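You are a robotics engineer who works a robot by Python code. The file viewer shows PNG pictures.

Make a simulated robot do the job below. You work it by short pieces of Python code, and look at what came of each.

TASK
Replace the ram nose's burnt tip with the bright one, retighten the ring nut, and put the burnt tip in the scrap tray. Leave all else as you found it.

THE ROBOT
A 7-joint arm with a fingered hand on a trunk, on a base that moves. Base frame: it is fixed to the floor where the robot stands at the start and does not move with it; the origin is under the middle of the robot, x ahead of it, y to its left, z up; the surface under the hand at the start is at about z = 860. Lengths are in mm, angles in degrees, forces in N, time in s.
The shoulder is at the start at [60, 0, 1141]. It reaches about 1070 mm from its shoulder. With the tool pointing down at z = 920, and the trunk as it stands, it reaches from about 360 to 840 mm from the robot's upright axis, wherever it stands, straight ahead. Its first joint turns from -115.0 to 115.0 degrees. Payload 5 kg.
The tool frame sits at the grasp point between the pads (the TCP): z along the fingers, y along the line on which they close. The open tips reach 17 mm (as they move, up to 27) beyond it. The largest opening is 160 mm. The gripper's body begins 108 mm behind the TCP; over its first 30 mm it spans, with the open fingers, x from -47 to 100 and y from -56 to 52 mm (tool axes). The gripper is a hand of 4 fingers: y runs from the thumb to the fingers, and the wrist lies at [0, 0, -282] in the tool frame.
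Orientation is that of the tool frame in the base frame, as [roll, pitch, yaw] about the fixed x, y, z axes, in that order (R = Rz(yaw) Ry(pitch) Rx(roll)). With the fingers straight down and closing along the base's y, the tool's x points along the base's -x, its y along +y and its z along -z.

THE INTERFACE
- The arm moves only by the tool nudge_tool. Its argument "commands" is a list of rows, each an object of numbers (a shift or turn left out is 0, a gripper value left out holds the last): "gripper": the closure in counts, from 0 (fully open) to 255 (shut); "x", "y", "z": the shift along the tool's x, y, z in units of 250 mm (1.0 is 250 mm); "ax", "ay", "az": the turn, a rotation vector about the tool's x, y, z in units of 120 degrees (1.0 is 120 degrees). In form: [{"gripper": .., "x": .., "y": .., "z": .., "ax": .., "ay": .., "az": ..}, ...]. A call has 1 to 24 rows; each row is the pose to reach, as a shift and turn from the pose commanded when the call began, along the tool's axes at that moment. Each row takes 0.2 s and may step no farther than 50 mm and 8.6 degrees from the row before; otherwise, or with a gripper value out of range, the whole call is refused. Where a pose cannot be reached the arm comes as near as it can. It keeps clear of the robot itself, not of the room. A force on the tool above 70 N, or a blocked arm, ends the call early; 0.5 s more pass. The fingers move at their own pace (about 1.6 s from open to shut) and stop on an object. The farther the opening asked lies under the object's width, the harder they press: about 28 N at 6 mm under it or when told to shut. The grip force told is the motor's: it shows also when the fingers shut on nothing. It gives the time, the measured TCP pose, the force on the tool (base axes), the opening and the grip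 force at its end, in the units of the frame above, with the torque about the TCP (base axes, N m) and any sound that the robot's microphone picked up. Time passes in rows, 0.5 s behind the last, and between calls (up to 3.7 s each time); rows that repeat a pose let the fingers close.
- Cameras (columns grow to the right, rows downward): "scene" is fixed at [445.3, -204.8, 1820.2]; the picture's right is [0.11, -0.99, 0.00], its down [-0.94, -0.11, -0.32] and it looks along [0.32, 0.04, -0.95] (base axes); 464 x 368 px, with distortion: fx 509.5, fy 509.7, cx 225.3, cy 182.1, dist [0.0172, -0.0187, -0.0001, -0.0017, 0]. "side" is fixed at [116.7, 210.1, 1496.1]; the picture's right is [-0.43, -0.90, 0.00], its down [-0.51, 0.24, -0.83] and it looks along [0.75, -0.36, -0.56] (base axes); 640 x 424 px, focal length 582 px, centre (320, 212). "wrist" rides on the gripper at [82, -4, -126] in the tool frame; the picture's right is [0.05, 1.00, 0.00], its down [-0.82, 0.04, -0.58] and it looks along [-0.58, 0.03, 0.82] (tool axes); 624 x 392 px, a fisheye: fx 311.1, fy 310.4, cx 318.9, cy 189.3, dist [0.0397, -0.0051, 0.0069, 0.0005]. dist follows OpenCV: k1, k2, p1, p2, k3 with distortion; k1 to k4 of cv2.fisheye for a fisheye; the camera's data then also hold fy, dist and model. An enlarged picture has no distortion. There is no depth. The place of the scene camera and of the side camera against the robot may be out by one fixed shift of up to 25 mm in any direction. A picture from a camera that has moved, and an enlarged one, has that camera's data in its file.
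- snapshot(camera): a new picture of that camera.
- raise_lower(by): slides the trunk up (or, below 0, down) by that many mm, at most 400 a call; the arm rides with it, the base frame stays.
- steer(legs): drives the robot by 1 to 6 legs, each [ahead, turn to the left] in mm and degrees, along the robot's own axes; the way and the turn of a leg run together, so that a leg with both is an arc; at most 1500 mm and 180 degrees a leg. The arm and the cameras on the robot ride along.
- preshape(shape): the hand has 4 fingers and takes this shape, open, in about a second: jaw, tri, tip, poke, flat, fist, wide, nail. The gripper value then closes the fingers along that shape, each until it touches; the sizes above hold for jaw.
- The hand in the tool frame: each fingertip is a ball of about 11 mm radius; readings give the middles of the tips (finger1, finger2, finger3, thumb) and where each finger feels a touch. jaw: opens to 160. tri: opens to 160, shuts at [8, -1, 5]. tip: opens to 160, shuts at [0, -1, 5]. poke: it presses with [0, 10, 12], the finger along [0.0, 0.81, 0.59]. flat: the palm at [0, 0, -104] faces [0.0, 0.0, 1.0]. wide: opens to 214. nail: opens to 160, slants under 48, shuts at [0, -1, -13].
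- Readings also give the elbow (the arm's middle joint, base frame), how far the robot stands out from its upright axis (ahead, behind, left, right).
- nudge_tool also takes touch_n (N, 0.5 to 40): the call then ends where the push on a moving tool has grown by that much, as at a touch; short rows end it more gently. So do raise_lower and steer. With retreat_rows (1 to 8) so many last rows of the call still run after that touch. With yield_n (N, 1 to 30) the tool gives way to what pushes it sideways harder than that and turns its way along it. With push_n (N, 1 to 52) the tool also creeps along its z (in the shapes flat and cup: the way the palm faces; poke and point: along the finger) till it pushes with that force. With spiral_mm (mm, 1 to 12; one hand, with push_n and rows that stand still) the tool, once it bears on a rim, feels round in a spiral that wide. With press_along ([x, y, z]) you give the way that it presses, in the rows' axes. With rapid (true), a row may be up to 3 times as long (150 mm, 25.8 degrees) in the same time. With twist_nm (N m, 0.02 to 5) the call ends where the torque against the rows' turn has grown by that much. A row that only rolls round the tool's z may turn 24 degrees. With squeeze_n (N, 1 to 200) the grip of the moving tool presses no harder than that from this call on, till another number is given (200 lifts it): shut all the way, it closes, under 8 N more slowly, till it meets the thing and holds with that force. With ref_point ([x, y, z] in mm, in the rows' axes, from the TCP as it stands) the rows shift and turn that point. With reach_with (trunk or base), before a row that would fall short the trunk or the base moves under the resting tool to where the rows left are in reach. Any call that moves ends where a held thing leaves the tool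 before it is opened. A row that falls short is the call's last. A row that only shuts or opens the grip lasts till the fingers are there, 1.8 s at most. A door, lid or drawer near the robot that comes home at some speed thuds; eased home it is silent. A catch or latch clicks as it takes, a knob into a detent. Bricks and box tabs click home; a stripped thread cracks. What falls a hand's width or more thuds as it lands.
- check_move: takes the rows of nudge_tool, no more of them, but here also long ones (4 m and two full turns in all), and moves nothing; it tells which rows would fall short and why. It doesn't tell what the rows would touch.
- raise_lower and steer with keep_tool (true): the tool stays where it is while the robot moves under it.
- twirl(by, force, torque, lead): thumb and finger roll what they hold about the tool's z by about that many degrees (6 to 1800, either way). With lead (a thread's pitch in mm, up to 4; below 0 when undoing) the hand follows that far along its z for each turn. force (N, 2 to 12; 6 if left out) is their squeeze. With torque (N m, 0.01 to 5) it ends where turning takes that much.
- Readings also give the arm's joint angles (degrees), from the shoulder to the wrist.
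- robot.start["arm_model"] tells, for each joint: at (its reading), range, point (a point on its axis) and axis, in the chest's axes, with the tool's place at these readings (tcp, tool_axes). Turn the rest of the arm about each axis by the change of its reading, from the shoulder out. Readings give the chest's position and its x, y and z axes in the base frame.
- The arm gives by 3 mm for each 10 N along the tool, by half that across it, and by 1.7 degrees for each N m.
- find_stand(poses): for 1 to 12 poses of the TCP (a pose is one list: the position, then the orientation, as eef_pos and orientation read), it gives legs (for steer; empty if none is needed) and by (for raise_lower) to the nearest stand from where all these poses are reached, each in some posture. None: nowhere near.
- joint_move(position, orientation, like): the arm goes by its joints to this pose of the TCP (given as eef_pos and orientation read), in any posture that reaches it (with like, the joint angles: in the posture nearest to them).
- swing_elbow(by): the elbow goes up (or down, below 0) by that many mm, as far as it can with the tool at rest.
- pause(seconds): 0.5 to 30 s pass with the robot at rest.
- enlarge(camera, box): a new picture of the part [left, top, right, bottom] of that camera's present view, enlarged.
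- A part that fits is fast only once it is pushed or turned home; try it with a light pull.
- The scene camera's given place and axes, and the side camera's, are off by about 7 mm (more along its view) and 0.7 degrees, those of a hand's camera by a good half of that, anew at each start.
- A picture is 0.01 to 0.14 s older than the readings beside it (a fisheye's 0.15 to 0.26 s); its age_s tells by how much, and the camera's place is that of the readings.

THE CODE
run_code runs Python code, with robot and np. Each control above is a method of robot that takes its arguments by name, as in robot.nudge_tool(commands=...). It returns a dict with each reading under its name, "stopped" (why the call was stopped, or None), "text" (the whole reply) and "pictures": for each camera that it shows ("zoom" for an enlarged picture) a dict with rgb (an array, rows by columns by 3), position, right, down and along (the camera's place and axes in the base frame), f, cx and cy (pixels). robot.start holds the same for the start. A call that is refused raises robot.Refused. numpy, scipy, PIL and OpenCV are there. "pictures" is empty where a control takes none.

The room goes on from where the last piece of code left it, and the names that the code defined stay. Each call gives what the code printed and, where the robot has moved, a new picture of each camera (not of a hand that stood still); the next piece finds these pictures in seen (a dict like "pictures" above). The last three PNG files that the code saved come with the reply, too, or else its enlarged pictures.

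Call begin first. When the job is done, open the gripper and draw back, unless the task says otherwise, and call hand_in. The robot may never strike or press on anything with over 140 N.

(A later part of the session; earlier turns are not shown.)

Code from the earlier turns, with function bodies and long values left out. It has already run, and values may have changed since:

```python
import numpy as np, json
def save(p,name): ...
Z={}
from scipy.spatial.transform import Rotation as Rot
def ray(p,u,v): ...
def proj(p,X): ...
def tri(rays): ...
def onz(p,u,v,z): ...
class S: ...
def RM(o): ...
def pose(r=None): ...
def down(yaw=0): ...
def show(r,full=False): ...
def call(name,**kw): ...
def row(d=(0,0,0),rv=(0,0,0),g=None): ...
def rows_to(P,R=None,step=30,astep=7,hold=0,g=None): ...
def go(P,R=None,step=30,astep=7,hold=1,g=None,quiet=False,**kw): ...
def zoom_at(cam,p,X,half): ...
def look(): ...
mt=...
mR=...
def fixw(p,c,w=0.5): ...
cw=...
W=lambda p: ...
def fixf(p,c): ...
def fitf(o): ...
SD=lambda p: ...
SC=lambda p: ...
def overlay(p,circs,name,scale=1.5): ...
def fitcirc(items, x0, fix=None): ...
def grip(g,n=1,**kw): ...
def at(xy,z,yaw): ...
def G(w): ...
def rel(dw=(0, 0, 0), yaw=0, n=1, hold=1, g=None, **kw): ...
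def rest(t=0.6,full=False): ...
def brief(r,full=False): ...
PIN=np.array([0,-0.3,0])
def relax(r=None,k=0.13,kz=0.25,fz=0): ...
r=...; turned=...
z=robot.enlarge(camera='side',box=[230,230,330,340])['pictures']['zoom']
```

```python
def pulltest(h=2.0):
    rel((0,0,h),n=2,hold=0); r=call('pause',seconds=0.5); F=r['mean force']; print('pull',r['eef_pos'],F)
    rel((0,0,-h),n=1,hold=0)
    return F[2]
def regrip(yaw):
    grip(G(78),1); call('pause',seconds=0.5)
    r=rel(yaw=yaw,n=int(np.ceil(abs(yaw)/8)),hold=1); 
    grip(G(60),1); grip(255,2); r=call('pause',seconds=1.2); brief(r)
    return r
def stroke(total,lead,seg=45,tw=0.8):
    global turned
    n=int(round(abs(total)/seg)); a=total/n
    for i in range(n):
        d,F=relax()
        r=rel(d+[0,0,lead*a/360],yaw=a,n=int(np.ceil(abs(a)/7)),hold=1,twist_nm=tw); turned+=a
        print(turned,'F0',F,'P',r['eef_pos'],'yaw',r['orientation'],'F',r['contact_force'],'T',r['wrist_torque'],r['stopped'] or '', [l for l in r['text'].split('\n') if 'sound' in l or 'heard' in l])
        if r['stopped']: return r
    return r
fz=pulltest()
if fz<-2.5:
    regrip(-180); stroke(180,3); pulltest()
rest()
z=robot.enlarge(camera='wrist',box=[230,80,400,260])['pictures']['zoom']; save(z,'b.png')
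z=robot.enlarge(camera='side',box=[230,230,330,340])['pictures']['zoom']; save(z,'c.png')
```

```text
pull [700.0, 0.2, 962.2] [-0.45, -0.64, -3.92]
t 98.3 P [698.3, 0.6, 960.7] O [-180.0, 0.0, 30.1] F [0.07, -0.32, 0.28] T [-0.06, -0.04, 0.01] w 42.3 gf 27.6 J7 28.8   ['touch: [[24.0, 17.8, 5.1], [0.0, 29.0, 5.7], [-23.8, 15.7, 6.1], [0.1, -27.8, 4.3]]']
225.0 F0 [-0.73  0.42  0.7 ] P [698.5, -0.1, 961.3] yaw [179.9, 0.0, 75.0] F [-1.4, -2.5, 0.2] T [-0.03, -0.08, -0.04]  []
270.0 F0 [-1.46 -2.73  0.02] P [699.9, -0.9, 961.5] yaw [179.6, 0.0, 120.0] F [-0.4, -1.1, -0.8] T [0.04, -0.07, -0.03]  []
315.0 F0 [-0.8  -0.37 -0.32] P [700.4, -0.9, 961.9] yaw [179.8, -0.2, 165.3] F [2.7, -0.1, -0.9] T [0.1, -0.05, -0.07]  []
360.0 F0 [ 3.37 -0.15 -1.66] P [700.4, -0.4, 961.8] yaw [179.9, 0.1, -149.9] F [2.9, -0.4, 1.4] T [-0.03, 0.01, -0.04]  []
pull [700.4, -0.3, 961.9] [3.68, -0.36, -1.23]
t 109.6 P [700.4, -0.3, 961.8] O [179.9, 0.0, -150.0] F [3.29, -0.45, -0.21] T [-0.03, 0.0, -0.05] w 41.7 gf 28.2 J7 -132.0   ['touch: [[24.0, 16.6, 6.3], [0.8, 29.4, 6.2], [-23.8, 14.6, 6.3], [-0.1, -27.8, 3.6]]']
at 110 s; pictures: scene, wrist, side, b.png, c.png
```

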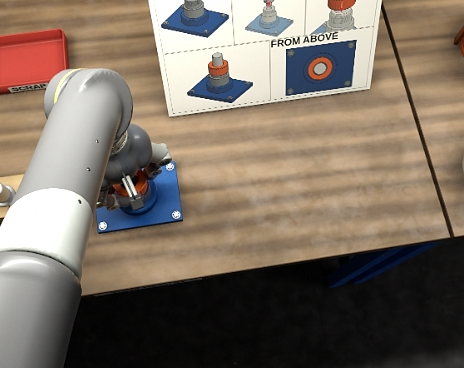

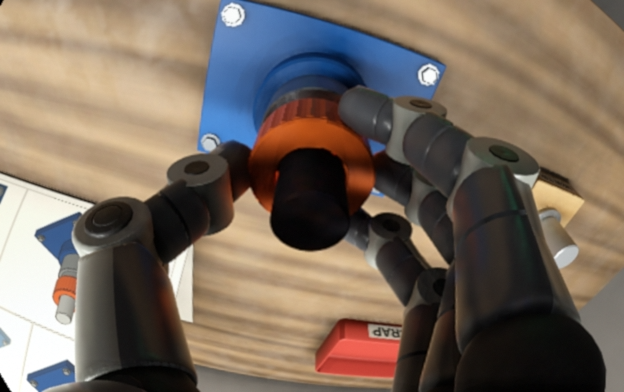

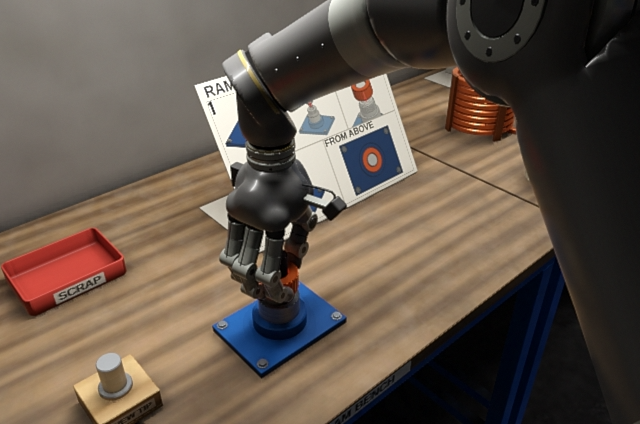

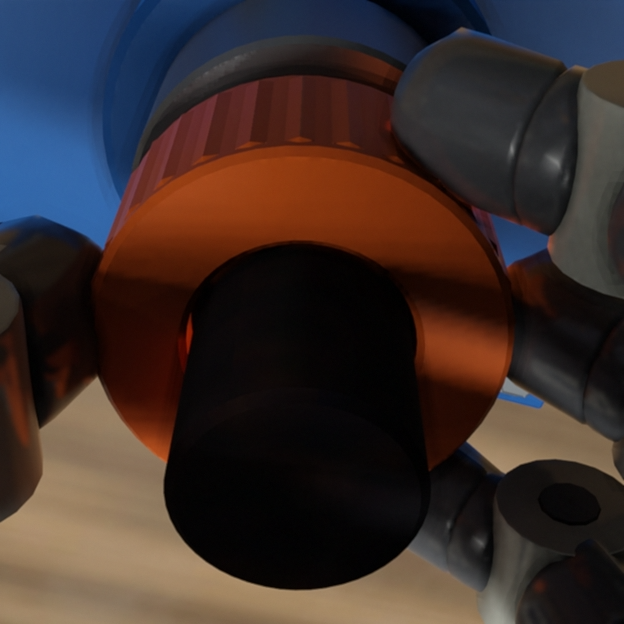

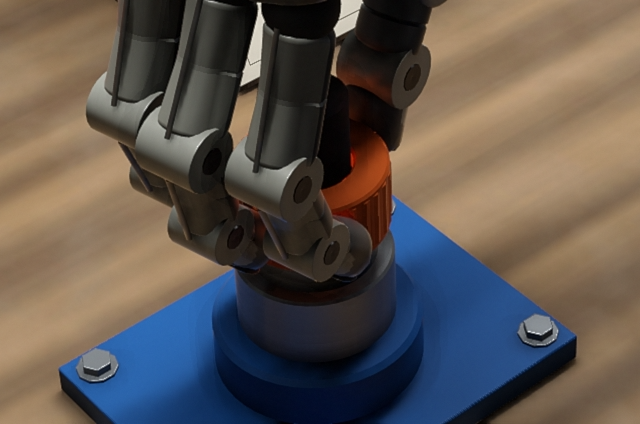

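```python
def pulltest(h=5.0):
    r=rel((0,0,h),n=5,hold=1,touch_n=7); r2=call('pause',seconds=0.5); F=r2['mean force']; print('pull',r['stopped'],r2['eef_pos'],F)
    if F[2]<-2.5:
        rel((0,0,max(-h,F[2]*0.4)),n=1,hold=1); r2=call('pause',seconds=0.5); print('back',r2['eef_pos'],r2['mean force'])
    return F[2]
fz=pulltest()
```

```text
pull stopped in row 6: the force on the tool changed by as much as was asked; the commanded pose now lies on the row's line, as far along as the tool got [700.4, -0.3, 961.8] [3.24, -0.35, -0.27]
at 112 s; pictures: scene, wrist, side
```

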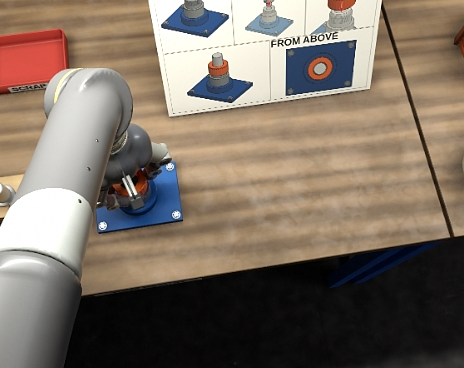

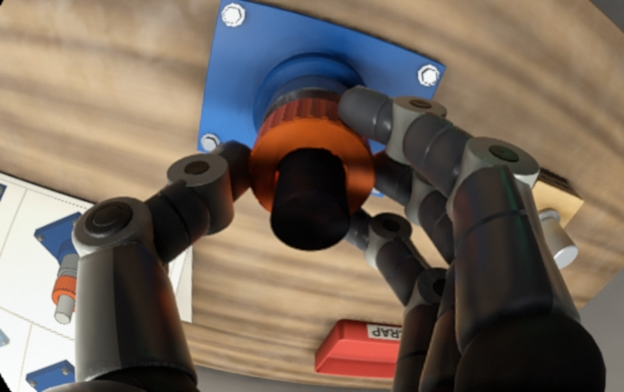

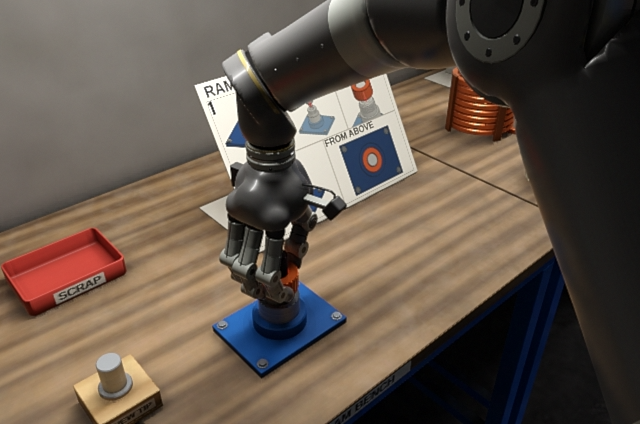

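```python
def pulltest(h=7.0):
    r=rel((0,0,h),n=7,hold=1,touch_n=7); r2=call('pause',seconds=0.5); F=r2['mean force']; print('pull',bool(r['stopped']),r2['eef_pos'],F)
    return not r['stopped']
for k in range(3):
    r=regrip(-180); r=stroke(180,2.5)
    if r['stopped']: break
    if pulltest(): print('FREE'); break
rest()
z=robot.enlarge(camera='wrist',box=[230,80,400,260])['pictures']['zoom']; save(z,'b.png')
z=robot.enlarge(camera='side',box=[230,230,330,340])['pictures']['zoom']; save(z,'c.png')
```

```text
t 122.2 P [700.1, 0.1, 961.9] O [-179.9, -0.1, 29.9] F [-0.07, -0.35, 0.11] T [-0.03, -0.02, 0.0] w 42.7 gf 27.8 J7 28.7   ['touch: [[24.2, 16.2, 5.4], [-0.2, 29.3, 5.7], [-23.9, 15.5, 5.5], [-0.3, -29.4, 4.4]]']
405.0 F0 [-1.07  1.02 -0.03] P [700.1, 0.1, 962.1] yaw [179.8, 0.1, 74.9] F [-1.4, -0.7, -1.0] T [0.01, -0.01, -0.04]  []
450.0 F0 [-0.92 -0.41 -0.25] P [700.4, -0.6, 963.2] yaw [179.8, 0.1, 119.9] F [-0.3, -1.3, 0.4] T [0.02, 0.03, -0.05]  []
495.0 F0 [-0.32 -0.21 -0.09] P [700.5, -0.5, 963.6] yaw [179.9, -0.2, 165.1] F [-1.6, 0.0, -3.0] T [0.05, -0.03, -0.05]  []
540.0 F0 [-0.7   0.04 -4.37] P [700.3, -0.4, 963.5] yaw [180.0, 0.3, -149.9] F [2.2, 0.4, 2.7] T [0.05, 0.02, -0.06]  []
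pull True [700.6, 0.8, 964.5] [-0.98, -0.45, -1.01]
t 143.7 P [698.6, 0.8, 965.0] O [-179.8, 0.2, 30.2] F [-0.46, 0.37, 0.3] T [-0.02, 0.1, 0.0] w 43.2 gf 28.5 J7 28.8   ['touch: [[23.9, 19.4, 4.1], [0.5, 29.3, 6.2], [-23.8, 15.1, 6.2], [-0.1, -28.1, 4.3]]']
585.0 F0 [-1.29  0.82  0.14] P [698.2, 0.1, 964.1] yaw [-179.7, 0.3, 75.2] F [-4.1, -2.8, 0.7] T [-0.09, 0.08, -0.08]  []
630.0 F0 [-3.34 -2.83 -0.32] P [699.8, -1.6, 964.8] yaw [-179.8, 0.3, 120.1] F [2.6, -2.6, 0.0] T [-0.11, -0.02, -0.01]  []
675.0 F0 [ 1.52 -2.67  0.35] P [700.8, -1.4, 964.6] yaw [-179.9, 0.0, 164.9] F [2.9, -2.3, -0.2] T [-0.09, -0.06, -0.05]  []
720.0 F0 [ 4.02 -1.14  0.31] P [701.5, 0.0, 964.6] yaw [-180.0, 0.3, -149.9] F [4.7, -1.0, -2.2] T [-0.06, -0.11, -0.02]  []
pull True [701.5, 0.0, 964.7] [4.12, -0.3, -2.81]
t 166.1 P [699.7, -0.9, 964.6] O [-179.9, 0.1, 30.1] F [0.37, -0.05, 0.06] T [-0.02, -0.01, 0.0] w 42.4 gf 28.3 J7 29.8   ['touch: [[24.1, 16.0, 4.9], [0.2, 27.4, 6.2], [-23.8, 14.0, 6.9], [0.0, -29.7, 3.3]]']
765.0 F0 [-0.51  0.34  0.11] P [700.2, -0.7, 965.0] yaw [179.8, 0.1, 75.3] F [1.9, 0.3, -0.3] T [0.02, -0.03, -0.04]  []
810.0 F0 [2.17 0.13 0.  ] P [701.0, -0.3, 966.4] yaw [179.8, 0.0, 120.1] F [2.8, 0.3, -0.5] T [0.04, -0.03, -0.06]  []
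855.0 F0 [2.71 0.52 0.13] P [701.2, 0.2, 966.9] yaw [-179.9, -0.4, 165.0] F [0.6, 1.5, -0.1] T [0.05, -0.01, -0.02]  []
900.0 F0 [ 1.14  3.3  -0.39] P [700.4, 1.4, 967.7] yaw [179.8, -0.3, -150.2] F [-1.5, 0.5, -1.4] T [-0.01, 0.04, -0.04]  []
pull True [700.3, 1.4, 967.8] [2.4, 0.04, -0.6]
t 177.9 P [700.3, 1.4, 967.8] O [179.9, -0.2, -150.2] F [3.11, -0.19, -0.52] T [-0.01, 0.0, -0.05] w 40.9 gf 27.9 J7 -130.8   ['touch: [[23.9, 15.9, 6.4], [-0.3, 28.1, 6.4], [-24.1, 13.7, 6.3], [0.0, -28.2, 4.1]]']
at 178 s; pictures: scene, wrist, side, b.png, c.png
```

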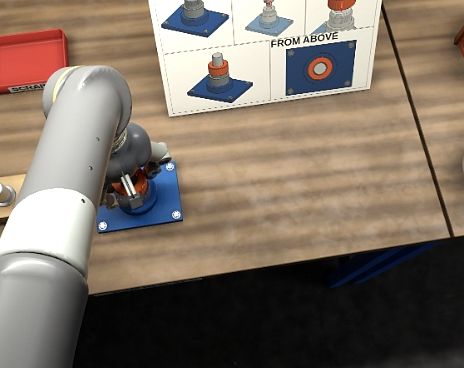

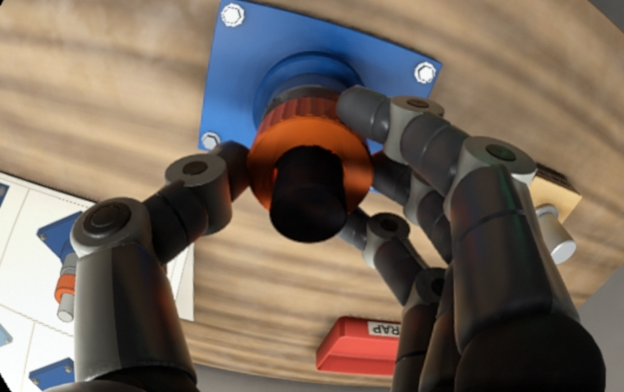

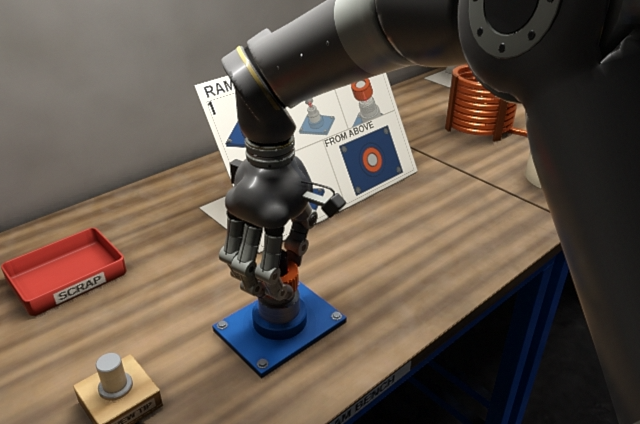

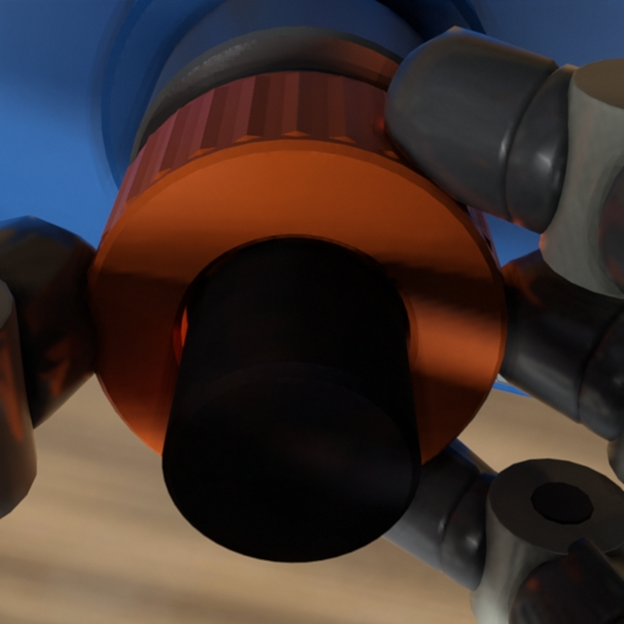

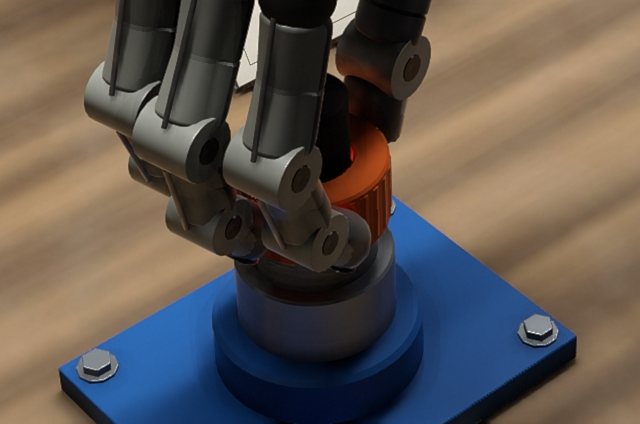

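```python
def wz(box,name=None):
    z=robot.enlarge(camera='wrist',box=box)['pictures']['zoom']; z['pose']=pose()
    if name: save(z,name)
    return z
z=wz([230,80,400,260])
print(fitcirc([(W(z),[(88,300),(295,141),(506,315),(150,188),(450,204),(130,425),(470,423)])],[700,0,972,29],fix={3:29}))
print(fitcirc([(W(z),[(163,462),(420,462),(290,562),(290,366)])],[700,0,1000,15],fix={3:14.9}))
for k in range(3):
    r=regrip(-180); r=stroke(180,2.0)
    if r['stopped']: break
    if pulltest(): print('FREE'); break
rest()
z=wz([230,80,400,260],'b.png')
z=robot.enlarge(camera='side',box=[230,230,330,340])['pictures']['zoom']; save(z,'c.png')
```

```text
(array([699.91,   0.23, 973.22,  29.  ]), array([-0.08,  0.1 ,  0.02,  0.24, -0.34, -0.14,  0.19, -0.  ]))
(array([ 700.06,    0.23, 1001.2 ,   14.9 ]), array([ 0.07,  0.07, -0.07, -0.08, -0.  ]))
t 188.6 P [699.5, -1.5, 967.8] O [-179.8, -0.1, 30.2] F [-0.01, 0.04, 0.1] T [0.07, 0.06, -0.04] w 41.8 gf 28.5 J7 30.3   ['touch: [[23.3, 15.9, 5.8], [-0.1, 28.2, 5.9], [-24.2, 14.9, 5.8], [-0.3, -29.5, 5.7]]']
945.0 F0 [-0.5   0.57  0.07] P [700.1, -1.4, 968.1] yaw [-179.7, 0.0, 75.1] F [-4.2, -1.2, 1.0] T [0.01, 0.07, -0.05]  []
990.0 F0 [-3.54 -0.93  0.26] P [699.7, -1.0, 968.1] yaw [-179.6, -0.1, 120.1] F [0.9, -0.9, -0.3] T [-0.07, 0.0, -0.05]  []
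1035.0 F0 [-0.11  0.    0.08] P [699.4, -0.8, 968.4] yaw [-179.8, 0.1, 165.1] F [2.7, 0.9, 0.2] T [-0.03, -0.05, -0.04]  []
1080.0 F0 [2.84 0.03 0.1 ] P [699.7, 1.0, 968.7] yaw [179.8, 0.1, -150.0] F [-2.0, 1.3, 0.5] T [-0.07, -0.04, -0.05]  []
pull True [699.7, 1.0, 968.9] [-1.05, 0.34, -1.79]
t 210.6 P [700.1, 0.3, 969.5] O [180.0, 0.1, 30.2] F [0.27, 0.12, -0.01] T [-0.07, -0.05, 0.06] w 42.6 gf 28.1 J7 30.9   ['touch: [[23.0, 18.2, 5.5], [-0.5, 29.1, 6.7], [-24.0, 15.0, 7.5], [0.8, -27.9, 5.1]]']
1125.0 F0 [-1.79  0.76 -0.27] P [700.6, -0.2, 969.9] yaw [-179.8, 0.1, 75.0] F [-1.3, 0.1, 0.8] T [-0.02, -0.09, -0.05]  []
1170.0 F0 [-0.51  0.25  0.43] P [699.4, -1.3, 970.8] yaw [179.8, 0.1, 120.2] F [0.0, -1.1, -0.1] T [-0.02, -0.04, -0.03]  []
1215.0 F0 [-0.27 -1.08  0.03] P [699.9, -1.1, 971.3] yaw [179.7, 0.0, 165.1] F [-0.6, 0.4, 0.1] T [0.02, -0.07, -0.04]  []
1260.0 F0 [-0.33  0.32 -0.03] P [701.6, 0.8, 971.9] yaw [179.7, 0.3, -149.6] F [3.4, 0.5, 0.0] T [0.09, -0.09, -0.03]  []
pull True [701.5, 0.7, 972.2] [5.02, 1.36, -1.82]
t 233.3 P [700.0, -0.7, 971.5] O [180.0, -0.2, 30.2] F [0.53, -0.35, 0.41] T [-0.11, 0.01, 0.04] w 41.7 gf 27.8 J7 31.2   ['touch: [[24.0, 14.3, 6.8], [-0.2, 27.8, 7.7], [-24.1, 15.6, 7.3], [1.6, -28.6, 3.8]]']
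1305.0 F0 [0.55 0.03 0.39] P [700.0, 0.5, 972.8] yaw [179.8, 0.0, 75.2] F [1.6, 3.0, 0.6] T [-0.02, -0.08, -0.02]  []
1350.0 F0 [1.98 1.9  0.31] P [700.4, -0.4, 972.5] yaw [179.6, 0.1, 120.1] F [2.0, 3.1, 0.0] T [0.06, -0.08, 0.0]  []
1395.0 F0 [1.7  2.75 0.39] P [699.9, -0.4, 972.9] yaw [179.7, 0.1, 165.0] F [-0.9, 2.5, -0.5] T [0.18, 0.01, -0.07]  []
1440.0 F0 [-2.23  2.18 -0.96] P [699.5, 0.7, 973.5] yaw [179.5, -0.2, -149.9] F [-2.9, 0.1, -0.6] T [0.12, 0.14, -0.05]  []
pull True [699.4, 0.6, 973.8] [-0.97, 1.03, -0.65]
t 245.1 P [699.4, 0.6, 973.9] O [179.6, 0.0, -150.0] F [-1.24, 2.03, -1.33] T [0.19, 0.18, -0.02] w 39.9 gf 27.4 J7 -130.8   ['touch: [[24.9, 14.6, 7.9], [-0.3, 27.9, 6.6], [-24.2, 15.2, 7.8], [1.2, -29.4, 3.6]]']
at 245 s; pictures: scene, wrist, side, b.png, c.png
```

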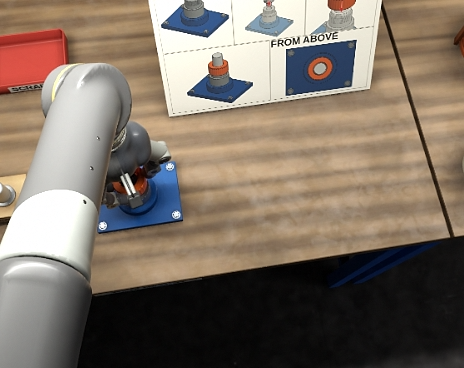

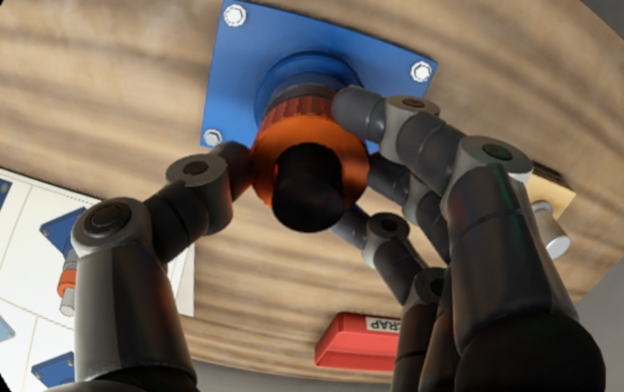

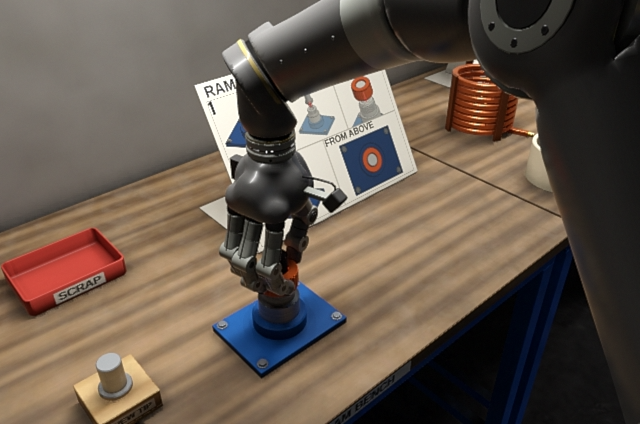

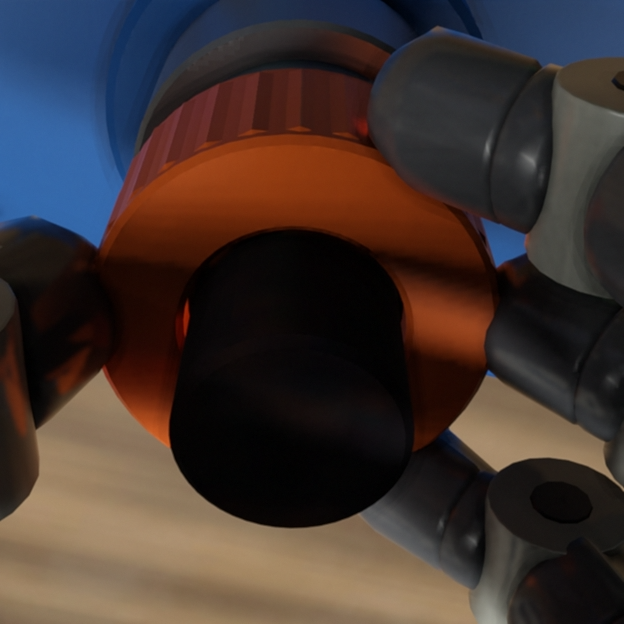

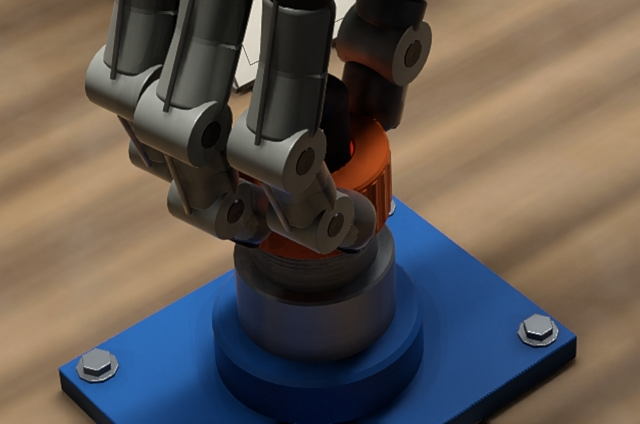

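```python
def regrip(yaw,z=None):
    grip(G(78),1); call('pause',seconds=0.5)
    dz=0 if z is None else z-pose()[0][2]
    r=rel((0,0,dz),yaw=yaw,n=int(np.ceil(abs(yaw)/8)),hold=1); 
    grip(G(60),1); grip(255,2); r=call('pause',seconds=1.2); brief(r)
    return r
for k in range(3):
    r=regrip(-180,959+2*turned/360); r=stroke(180,2.0)
    if r['stopped']: break
    if pulltest(): print('FREE'); break
rest()
z=wz([230,80,400,260],'b.png')
z=robot.enlarge(camera='side',box=[230,230,330,340])['pictures']['zoom']; save(z,'c.png')
```

```text
t 255.9 P [699.3, 0.6, 967.4] O [-179.8, 0.1, 30.0] F [-0.1, -0.27, 0.14] T [-0.09, -0.01, -0.06] w 42.1 gf 28.3 J7 31.6   ['touch: [[23.6, 16.3, 6.6], [-0.3, 28.9, 6.1], [-24.5, 16.9, 6.0], [-0.7, -28.0, 4.6]]']
1485.0 F0 [-1.7   0.41 -0.2 ] P [699.6, 0.5, 967.5] yaw [-180.0, 0.2, 75.2] F [-2.7, 0.2, -0.4] T [-0.01, -0.02, 0.02]  []
1530.0 F0 [-2.77 -0.05  0.16] P [699.2, 0.0, 967.5] yaw [179.9, -0.1, 120.1] F [0.0, 0.3, 0.8] T [-0.02, -0.05, 0.0]  []
1575.0 F0 [-0.76 -0.19 -0.3 ] P [698.4, 0.1, 967.6] yaw [179.9, 0.1, 165.1] F [-0.1, 0.5, 0.3] T [-0.01, -0.01, 0.03]  []
1620.0 F0 [ 0.3  -0.05  0.01] P [698.2, -0.9, 969.0] yaw [179.9, 0.1, -149.9] F [1.8, -1.3, 0.2] T [0.03, 0.01, -0.02]  []
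pull False [699.7, -0.2, 976.1] [-0.38, 0.04, -2.61]
FREE
t 268.6 P [699.7, -0.2, 976.0] O [179.9, 0.0, -150.0] F [0.0, 0.07, -2.44] T [-0.01, -0.03, 0.0] w 41.0 gf 27.7 J7 -130.3   ['touch: [[23.5, 15.9, 6.0], [-0.5, 29.0, 5.7], [-24.7, 16.8, 7.1], [0.4, -27.9, 2.9]]']
at 269 s; pictures: scene, wrist, side, b.png, c.png
```

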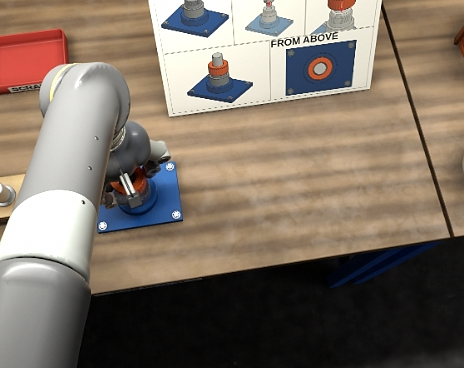

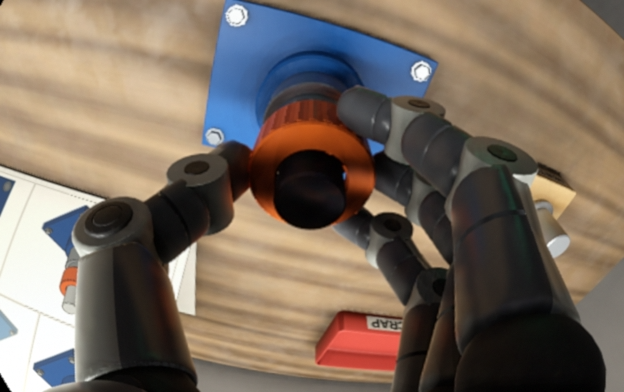

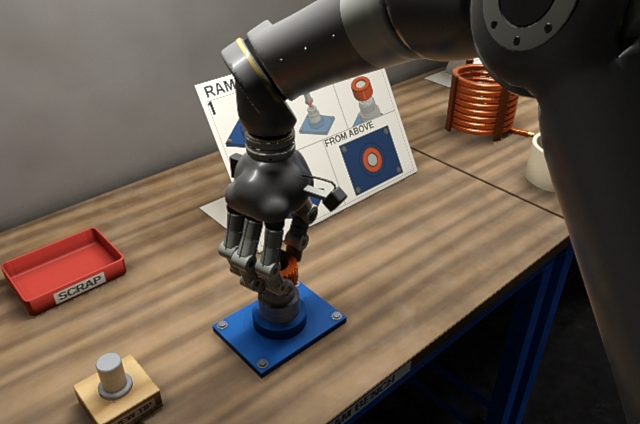

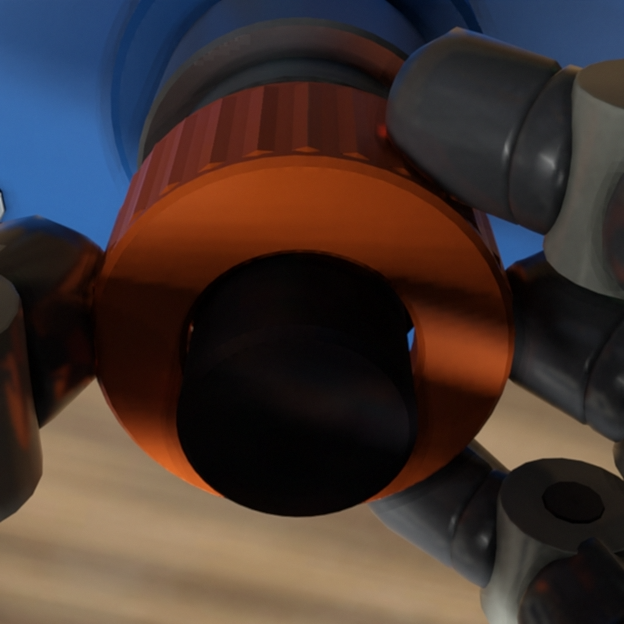

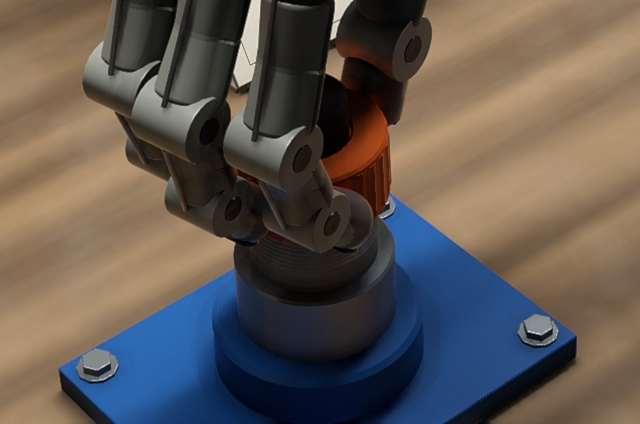

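```python
r=rel((0,0,70),n=14,hold=1,touch_n=6); brief(r)
if not r['stopped']:
    rest()
    z=robot.enlarge(camera='side',box=[220,190,340,340])['pictures']['zoom']; save(z,'a.png')
    NUTXY=np.array([700,-200.])
    go(*at(NUTXY,1045,0),step=25,hold=1)
    go(*at(NUTXY,905,0),step=25,hold=1)
    rest()
    z=robot.enlarge(camera='side',box=[230,230,330,340])['pictures']['zoom']; save(z,'b.png')
```

```text
t 271.9 P [699.1, 0.3, 1044.9] O [179.9, 0.0, -150.0] F [-0.1, -0.5, -2.5] T [0.0, 0.03, 0.01] w 41.1 gf 28.0 J7 -135.3   ['touch: [[24.0, 16.0, 6.6], [-0.3, 29.3, 5.8], [-23.6, 17.7, 5.7], [0.2, -28.3, 3.7]]']
t 272.5 P [699.1, 0.3, 1044.8] O [179.9, 0.0, -150.0] F [0.1, -0.05, -2.09] T [0.0, -0.03, 0.0] w 41.1 gf 28.0 J7 -135.2   ['touch: [[24.1, 15.7, 6.0], [0.5, 28.8, 6.0], [-24.6, 17.6, 6.6], [-0.7, -27.9, 4.0]]']
{'clock': 274.8, 'stopped': None, 'eef_pos': [699.8, -198.6, 1046.6], 'orientation': [179.8, -0.2, -179.7], 'contact_force': [0.0, 0.1, -2.7], 'wrist_torque': [-0.03, 0.0, -0.01], 'grip_width': 41.1, 'grip_force': 27.7} J [24.7, 41.6, 13.0, 66.2, -34.4, 87.3, -128.1]
{'clock': 276.4, 'stopped': None, 'eef_pos': [702.0, -200.7, 904.6], 'orientation': [-179.7, 0.1, 179.8], 'contact_force': [0.1, 0.1, -1.9], 'wrist_torque': [-0.01, 0.0, -0.02], 'grip_width': 41.1, 'grip_force': 28.2} J [25.0, 49.8, 12.8, 73.4, -30.5, 67.9, -118.7]
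t 277.0 P [700.9, -200.2, 903.8] O [-179.7, 0.2, 179.9] F [0.0, -0.22, -2.31] T [0.04, -0.04, 0.0] w 41.1 gf 28.0 J7 -118.6   ['touch: [[24.2, 14.7, 6.3], [-0.1, 29.5, 5.8], [-23.6, 16.6, 5.4], [-0.6, -28.8, 4.4]]']
at 277 s; pictures: scene, wrist, side, a.png, b.png
```

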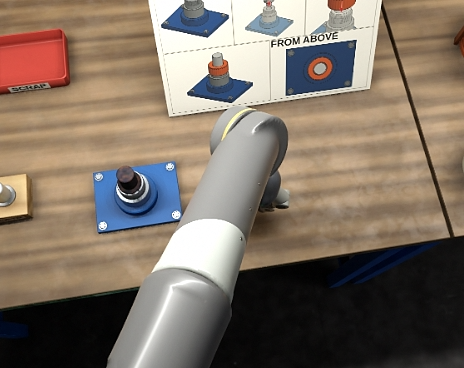

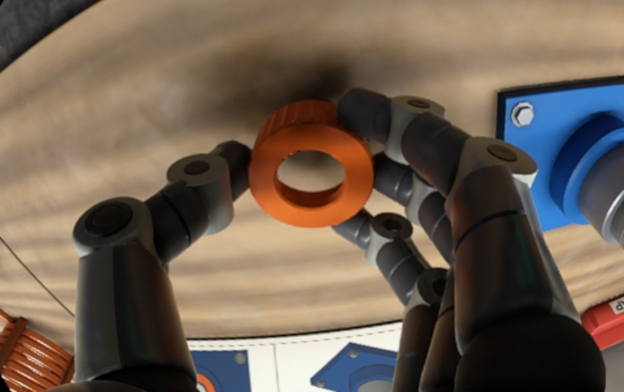

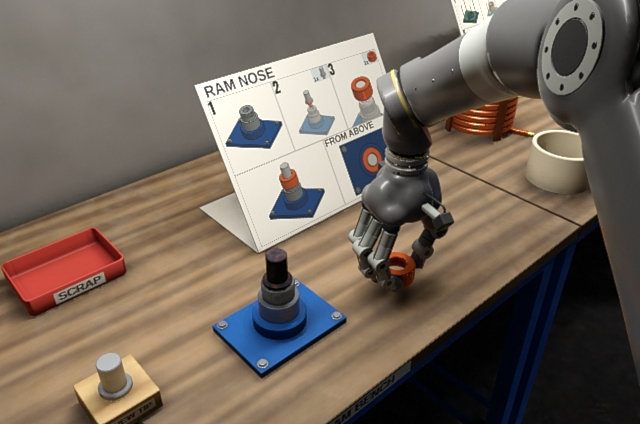

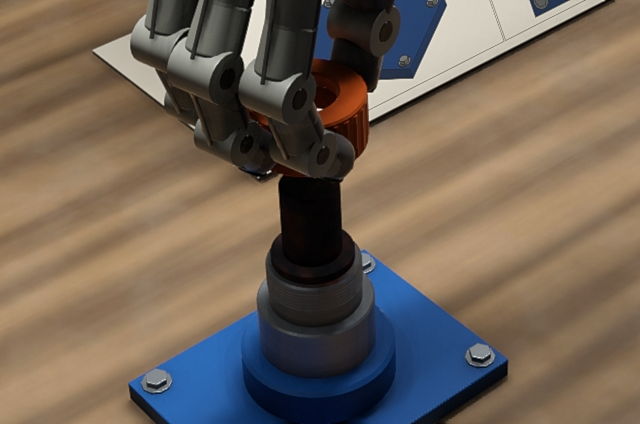

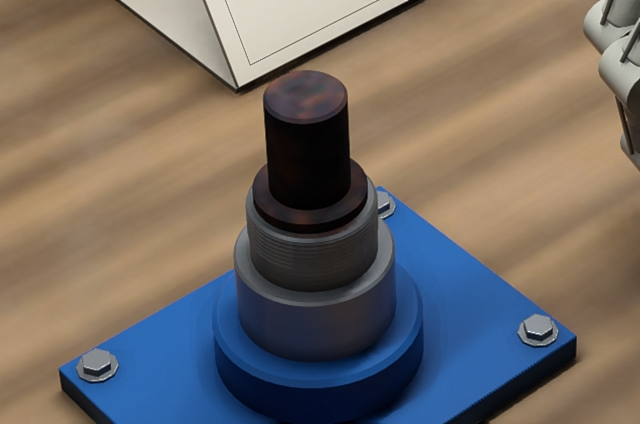

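```python
Z['oldtip_side']=z
Z['nut_in_hand']=wz([230,80,400,260])
r=rel((0,0,-18),n=6,hold=0,touch_n=3); brief(r)
if not r['stopped']:
    r=rel((0,0,-14),n=14,hold=1,touch_n=3); brief(r)
rest()
z=robot.enlarge(camera='side',box=[340,210,460,320])['pictures']['zoom']; save(z,'a.png')
```

```text
t 278.5 P [702.1, -201.2, 885.9] O [-179.7, 0.2, 179.9] F [0.0, -0.4, -2.7] T [-0.01, 0.0, 0.0] w 41.1 gf 28.3 J7 -117.8   ['touch: [[24.2, 14.5, 5.8], [0.7, 29.4, 5.9], [-24.2, 16.7, 6.0], [-0.9, -28.3, 4.4]]']
t 280.5 P [701.7, -202.9, 882.5] O [-179.7, 0.2, 179.9] F [-0.3, 0.4, -1.8] T [0.03, -0.01, 0.0] w 41.2 gf 27.7 J7 -117.7 STOP stopped in row 7: the force on the tool changed by as much as was asked; the commanded pose now lies on the row's line, as far along as the tool got ['touch: [[23.9, 14.9, 6.2], [0.4, 29.4, 6.2], [-24.5, 17.0, 5.6], [0.0, -28.5, 3.9]]', "stopped in row 7: the force on the tool changed by as much as was asked; the commanded pose now lies on the row's line, as far along as the tool got"]
t 281.1 P [701.7, -202.9, 882.6] O [-179.7, 0.2, 179.9] F [0.07, -0.39, -1.39] T [-0.01, 0.02, -0.01] w 41.2 gf 28.1 J7 -117.7   ['touch: [[24.2, 14.4, 6.0], [-0.2, 29.6, 5.4], [-24.7, 17.0, 5.6], [-0.5, -27.9, 3.6]]']
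at 281 s; pictures: scene, wrist, side, a.png
```

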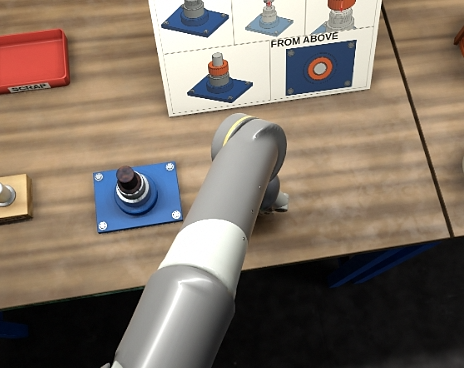

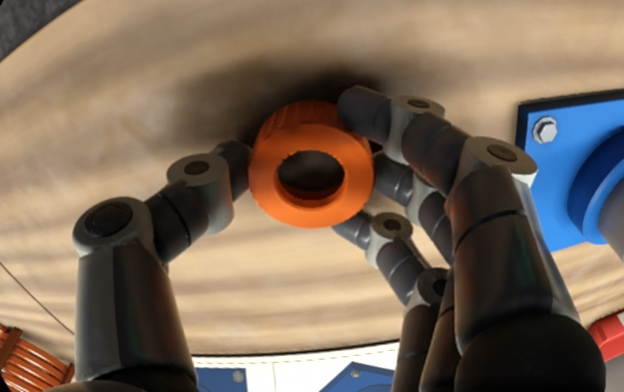

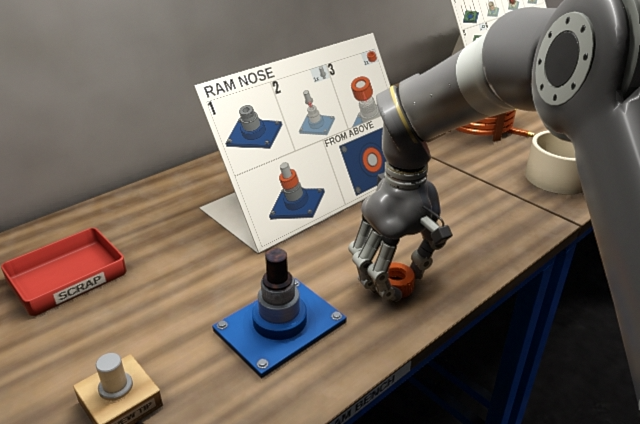

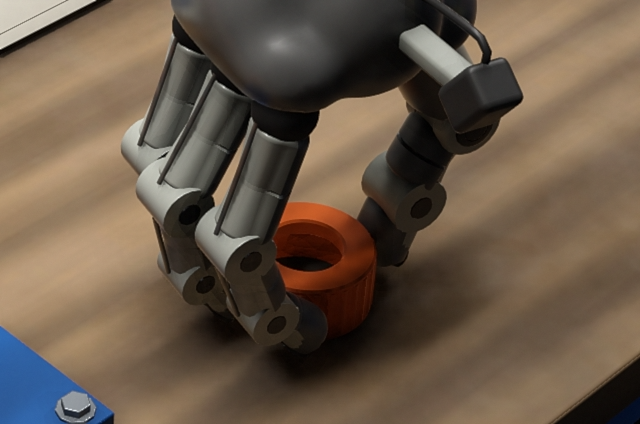

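```python
NUTP=pose()
r=grip(G(60),2); brief(r); r=grip(G(80),2); brief(r)
r=rel((0,0,60),n=6,hold=1); brief(r)
p=look(); zn=zoom_at('wrist',p,[701,-202,880],70); save(zn,'a.png')
go([700,-200,1060],down(0))
for xy,zz_,pitch in[((960,272),925,0),((950,270),925,-20),((950,270),925,-30),((930,265),925,-35)]:
    yaw=16
    R=Rot.from_euler('z',yaw,degrees=True).as_matrix()@Rot.from_euler('y',pitch,degrees=True).as_matrix()@down(0)
    o=Rot.from_matrix(R).as_euler('xyz',degrees=True)
    print(pitch,R[:,2],robot.find_stand(poses=[[*xy,zz_,*o.tolist()]])['text'])
```

```text
t 283.3 P [701.7, -201.8, 881.6] O [-179.7, 0.2, 179.9] F [0.02, 0.25, -0.05] T [0.01, 0.0, 0.0] w 61.1 gf 0.1 J7 -117.6   []
t 284.3 P [701.7, -201.8, 881.8] O [-179.7, 0.2, 179.9] F [-0.19, -0.19, 0.0] T [0.02, 0.0, -0.01] w 79.4 gf 0.1 J7 -117.6   []
t 286.3 P [701.1, -200.8, 943.1] O [-179.7, 0.2, 179.9] F [0.3, -0.4, -0.5] T [-0.01, -0.02, -0.02] w 79.3 gf 0.1 J7 -120.7   []
{'clock': 288.3, 'stopped': None, 'eef_pos': [698.8, -198.5, 1059.6], 'orientation': [180.0, 0.0, 179.8], 'contact_force': [0.2, -0.4, -0.1], 'wrist_torque': [-0.03, 0.0, 0.0], 'grip_width': 79.3, 'grip_force': 0.1} J [24.6, 40.8, 12.7, 65.7, -34.6, 88.7, -128.4]
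0 [ 0.  0. -1.] legs: [[0.0, 26.6], [335.4, 0.0], [0.0, -26.6]]
by: 0.0
-20 [ 0.33  0.09 -0.94] legs: [[225.0, 0.0]]
by: 0.0
-30 [ 0.48  0.14 -0.87] legs: [[0.0, 26.6], [167.7, 0.0], [0.0, -26.6]]
by: 0.0
-35 [ 0.55  0.16 -0.82] legs: [[150.0, 0.0]]
by: 0.0
at 288 s; pictures: scene, wrist, side, a.png
```

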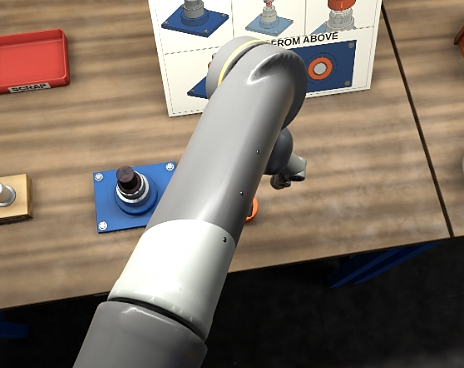

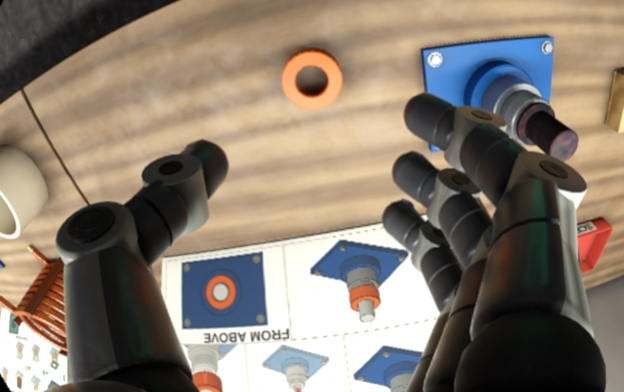

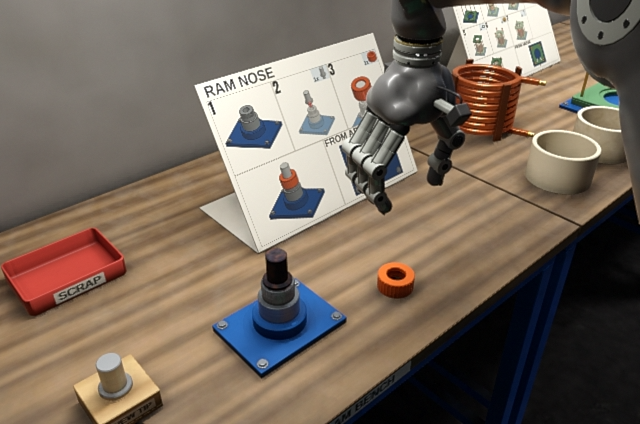

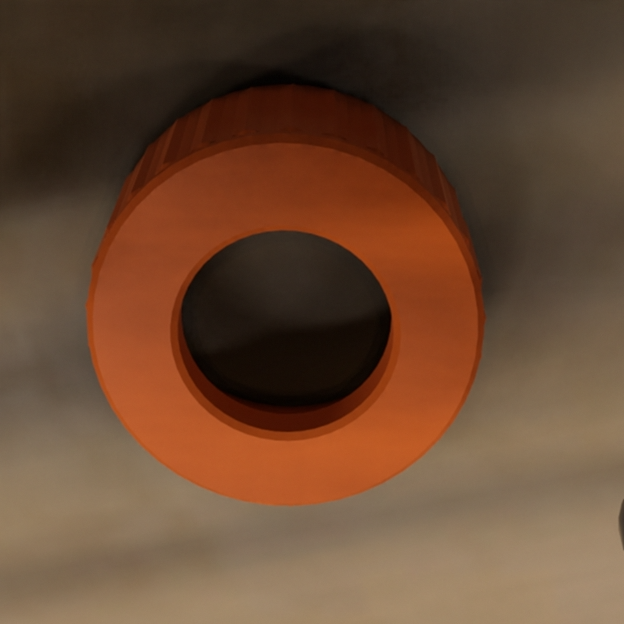

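```python
print(fitcirc([(W(zn),[(88,310),(485,315),(288,505),(280,136),(140,188),(430,185),(140,445),(435,447)])],[701,-202,890,29],fix={3:29}))
r=call('preshape',shape='tip'); brief(r)
grip(G(55),2)
PIN=np.array([0,-0.7,0])
C=np.array([700.0,0.0])
go(*at(C,1060,0),hold=2)
rest()
go(*at(C,989,0),step=10,hold=2,touch_n=5)
r=rest(full=True)
z=wz([230,80,400,260],'a.png')
z=robot.enlarge(camera='side',box=[220,200,340,340])['pictures']['zoom']; save(z,'b.png')
```

```text
(array([ 700.71, -201.32,  891.93,   29.  ]), array([-0.09, -0.23, -0.16, -0.51,  0.24,  0.49,  0.14,  0.1 , -0.  ]))
t 289.2 P [698.7, -198.8, 1059.5] O [180.0, 0.0, 179.8] F [-0.6, 0.5, 0.3] T [-0.01, 0.0, 0.02] w 159.8 gf 0.0 J7 -128.4   []
{'clock': 294.0, 'stopped': None, 'eef_pos': [697.4, -2.9, 1059.0], 'orientation': [-179.9, 0.0, 179.7], 'contact_force': [-0.3, 0.2, -0.5], 'wrist_torque': [0.01, 0.0, -0.01], 'grip_width': 55.7, 'grip_force': 0.0} J [10.0, 35.7, 15.3, 74.6, -33.7, 84.2, -108.4]
t 294.6 P [697.5, -2.6, 1059.0] O [180.0, 0.0, 179.8] F [0.1, -0.15, 0.36] T [0.0, 0.02, -0.01] w 55.7 gf 0.0 J7 -108.5   []
{'clock': 297.9, 'stopped': None, 'eef_pos': [702.2, 1.6, 989.2], 'orientation': [179.9, -0.1, -179.9], 'contact_force': [-0.6, 1.1, -0.5], 'wrist_torque': [0.02, -0.01, 0.02], 'grip_width': 55.7, 'grip_force': 0.1} J [9.7, 40.1, 15.4, 77.9, -31.9, 75.0, -104.1]
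clock: 298.5
eef_pos: [702.4, 1.6, 989.3]
orientation: [179.9, 0.0, -179.9]
contact_force: [-0.2, -0.4, 0.1]
mean force: [-0.22, -0.3, 0.21]
wrist_torque: [-0.02, 0.02, 0.0]
grip_width: 55.7
grip_force: 0.1
shape: tip
fingertips: [[30.4, 123.4, -13.0], [0.6, 38.5, 5.8], [-29.9, 121.9, -11.8], [-0.4, -41.8, 4.0]]
joint angles: [9.7, 40.1, 15.4, 78.0, -31.9, 74.9, -104.1]
elbow: [337.7, -39.2, 1413.1]
trunk travel left (down, up): [-750.0, 240.0]
robot x, y, heading: [2.9, 1.2, -0.2]
stands out: [758.0, 302.0, 345.0, 345.0]
chest position: [-0.0, 0.3, 1140.2]
chest axes: [[1.0, 0.0, -0.0001], [0.0, 1.0, -0.0001], [0.0001, 0.0001, 1.0]]
at 299 s; pictures: scene, wrist, side, a.png, b.png
```

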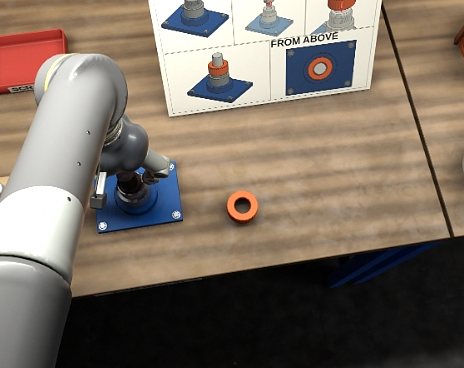

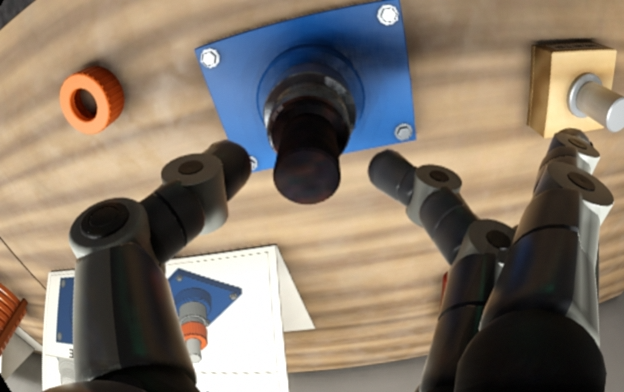

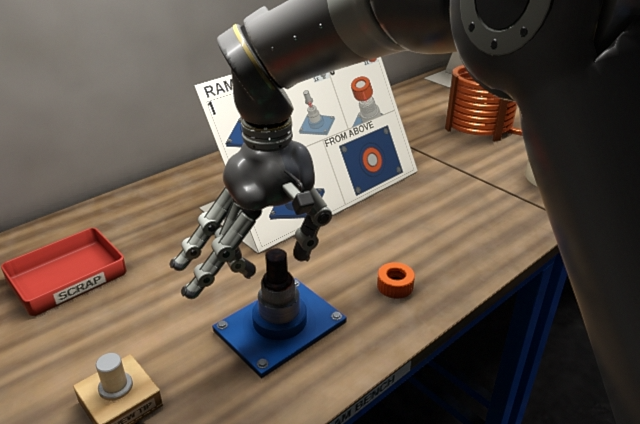

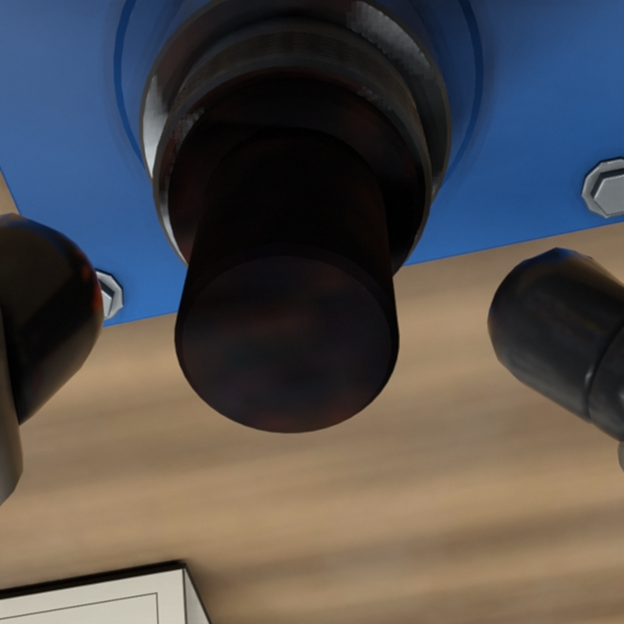

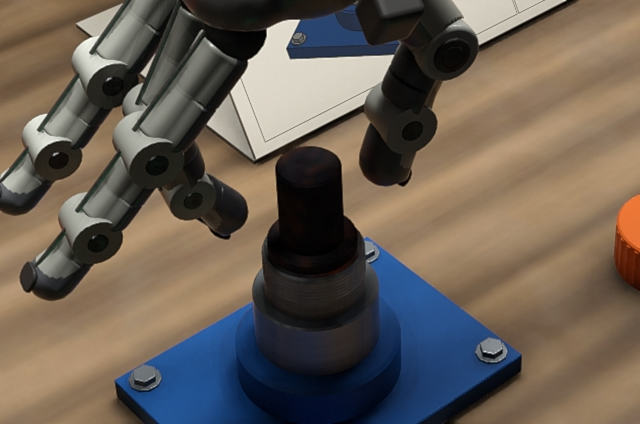

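```python
def TC(p):
    q=dict(p); M=Rot.from_rotvec(cw[3:6],degrees=True).as_matrix()@mR
    q['position']=mt+cw[:3]; q['right'],q['down'],q['along']=M.T
    return q
zt=wz([230,80,400,260])
print('nut in tool',fitcirc([(TC(Z['nut0']),[(88,315),(511,325),(295,152),(140,200),(450,207),(130,437),(470,435)])],[0,0,-8,29],fix={3:29}))
print('tip in tool',fitcirc([(TC(zt),[(175,335),(399,338),(290,433),(290,255),(210,404),(366,404)])],[0,0,-11,15],fix={3:14.9}))
print('tip in tool z fixed',fitcirc([(TC(zt),[(175,335),(399,338),(290,433),(290,255),(210,404),(366,404)])],[0,0,-11,15],fix={2:-11}))
```

```text
nut in tool (array([ 0.86,  0.01, -8.11, 29.  ]), array([-0.36,  0.15, -0.3 ,  0.59, -0.11,  0.03, -0.01, -0.  ]))
tip in tool (array([ 0.96, -1.5 , -7.92, 14.9 ]), array([ 0.45,  0.53, -0.09, -0.5 , -0.19, -0.25, -0.01]))
tip in tool z fixed (array([  2.98,  -1.47, -11.  ,  14.5 ]), array([ 0.45,  0.52, -0.08, -0.47, -0.18, -0.24, -0.  ]))
at 299 s; pictures: 303_zoom.png
```

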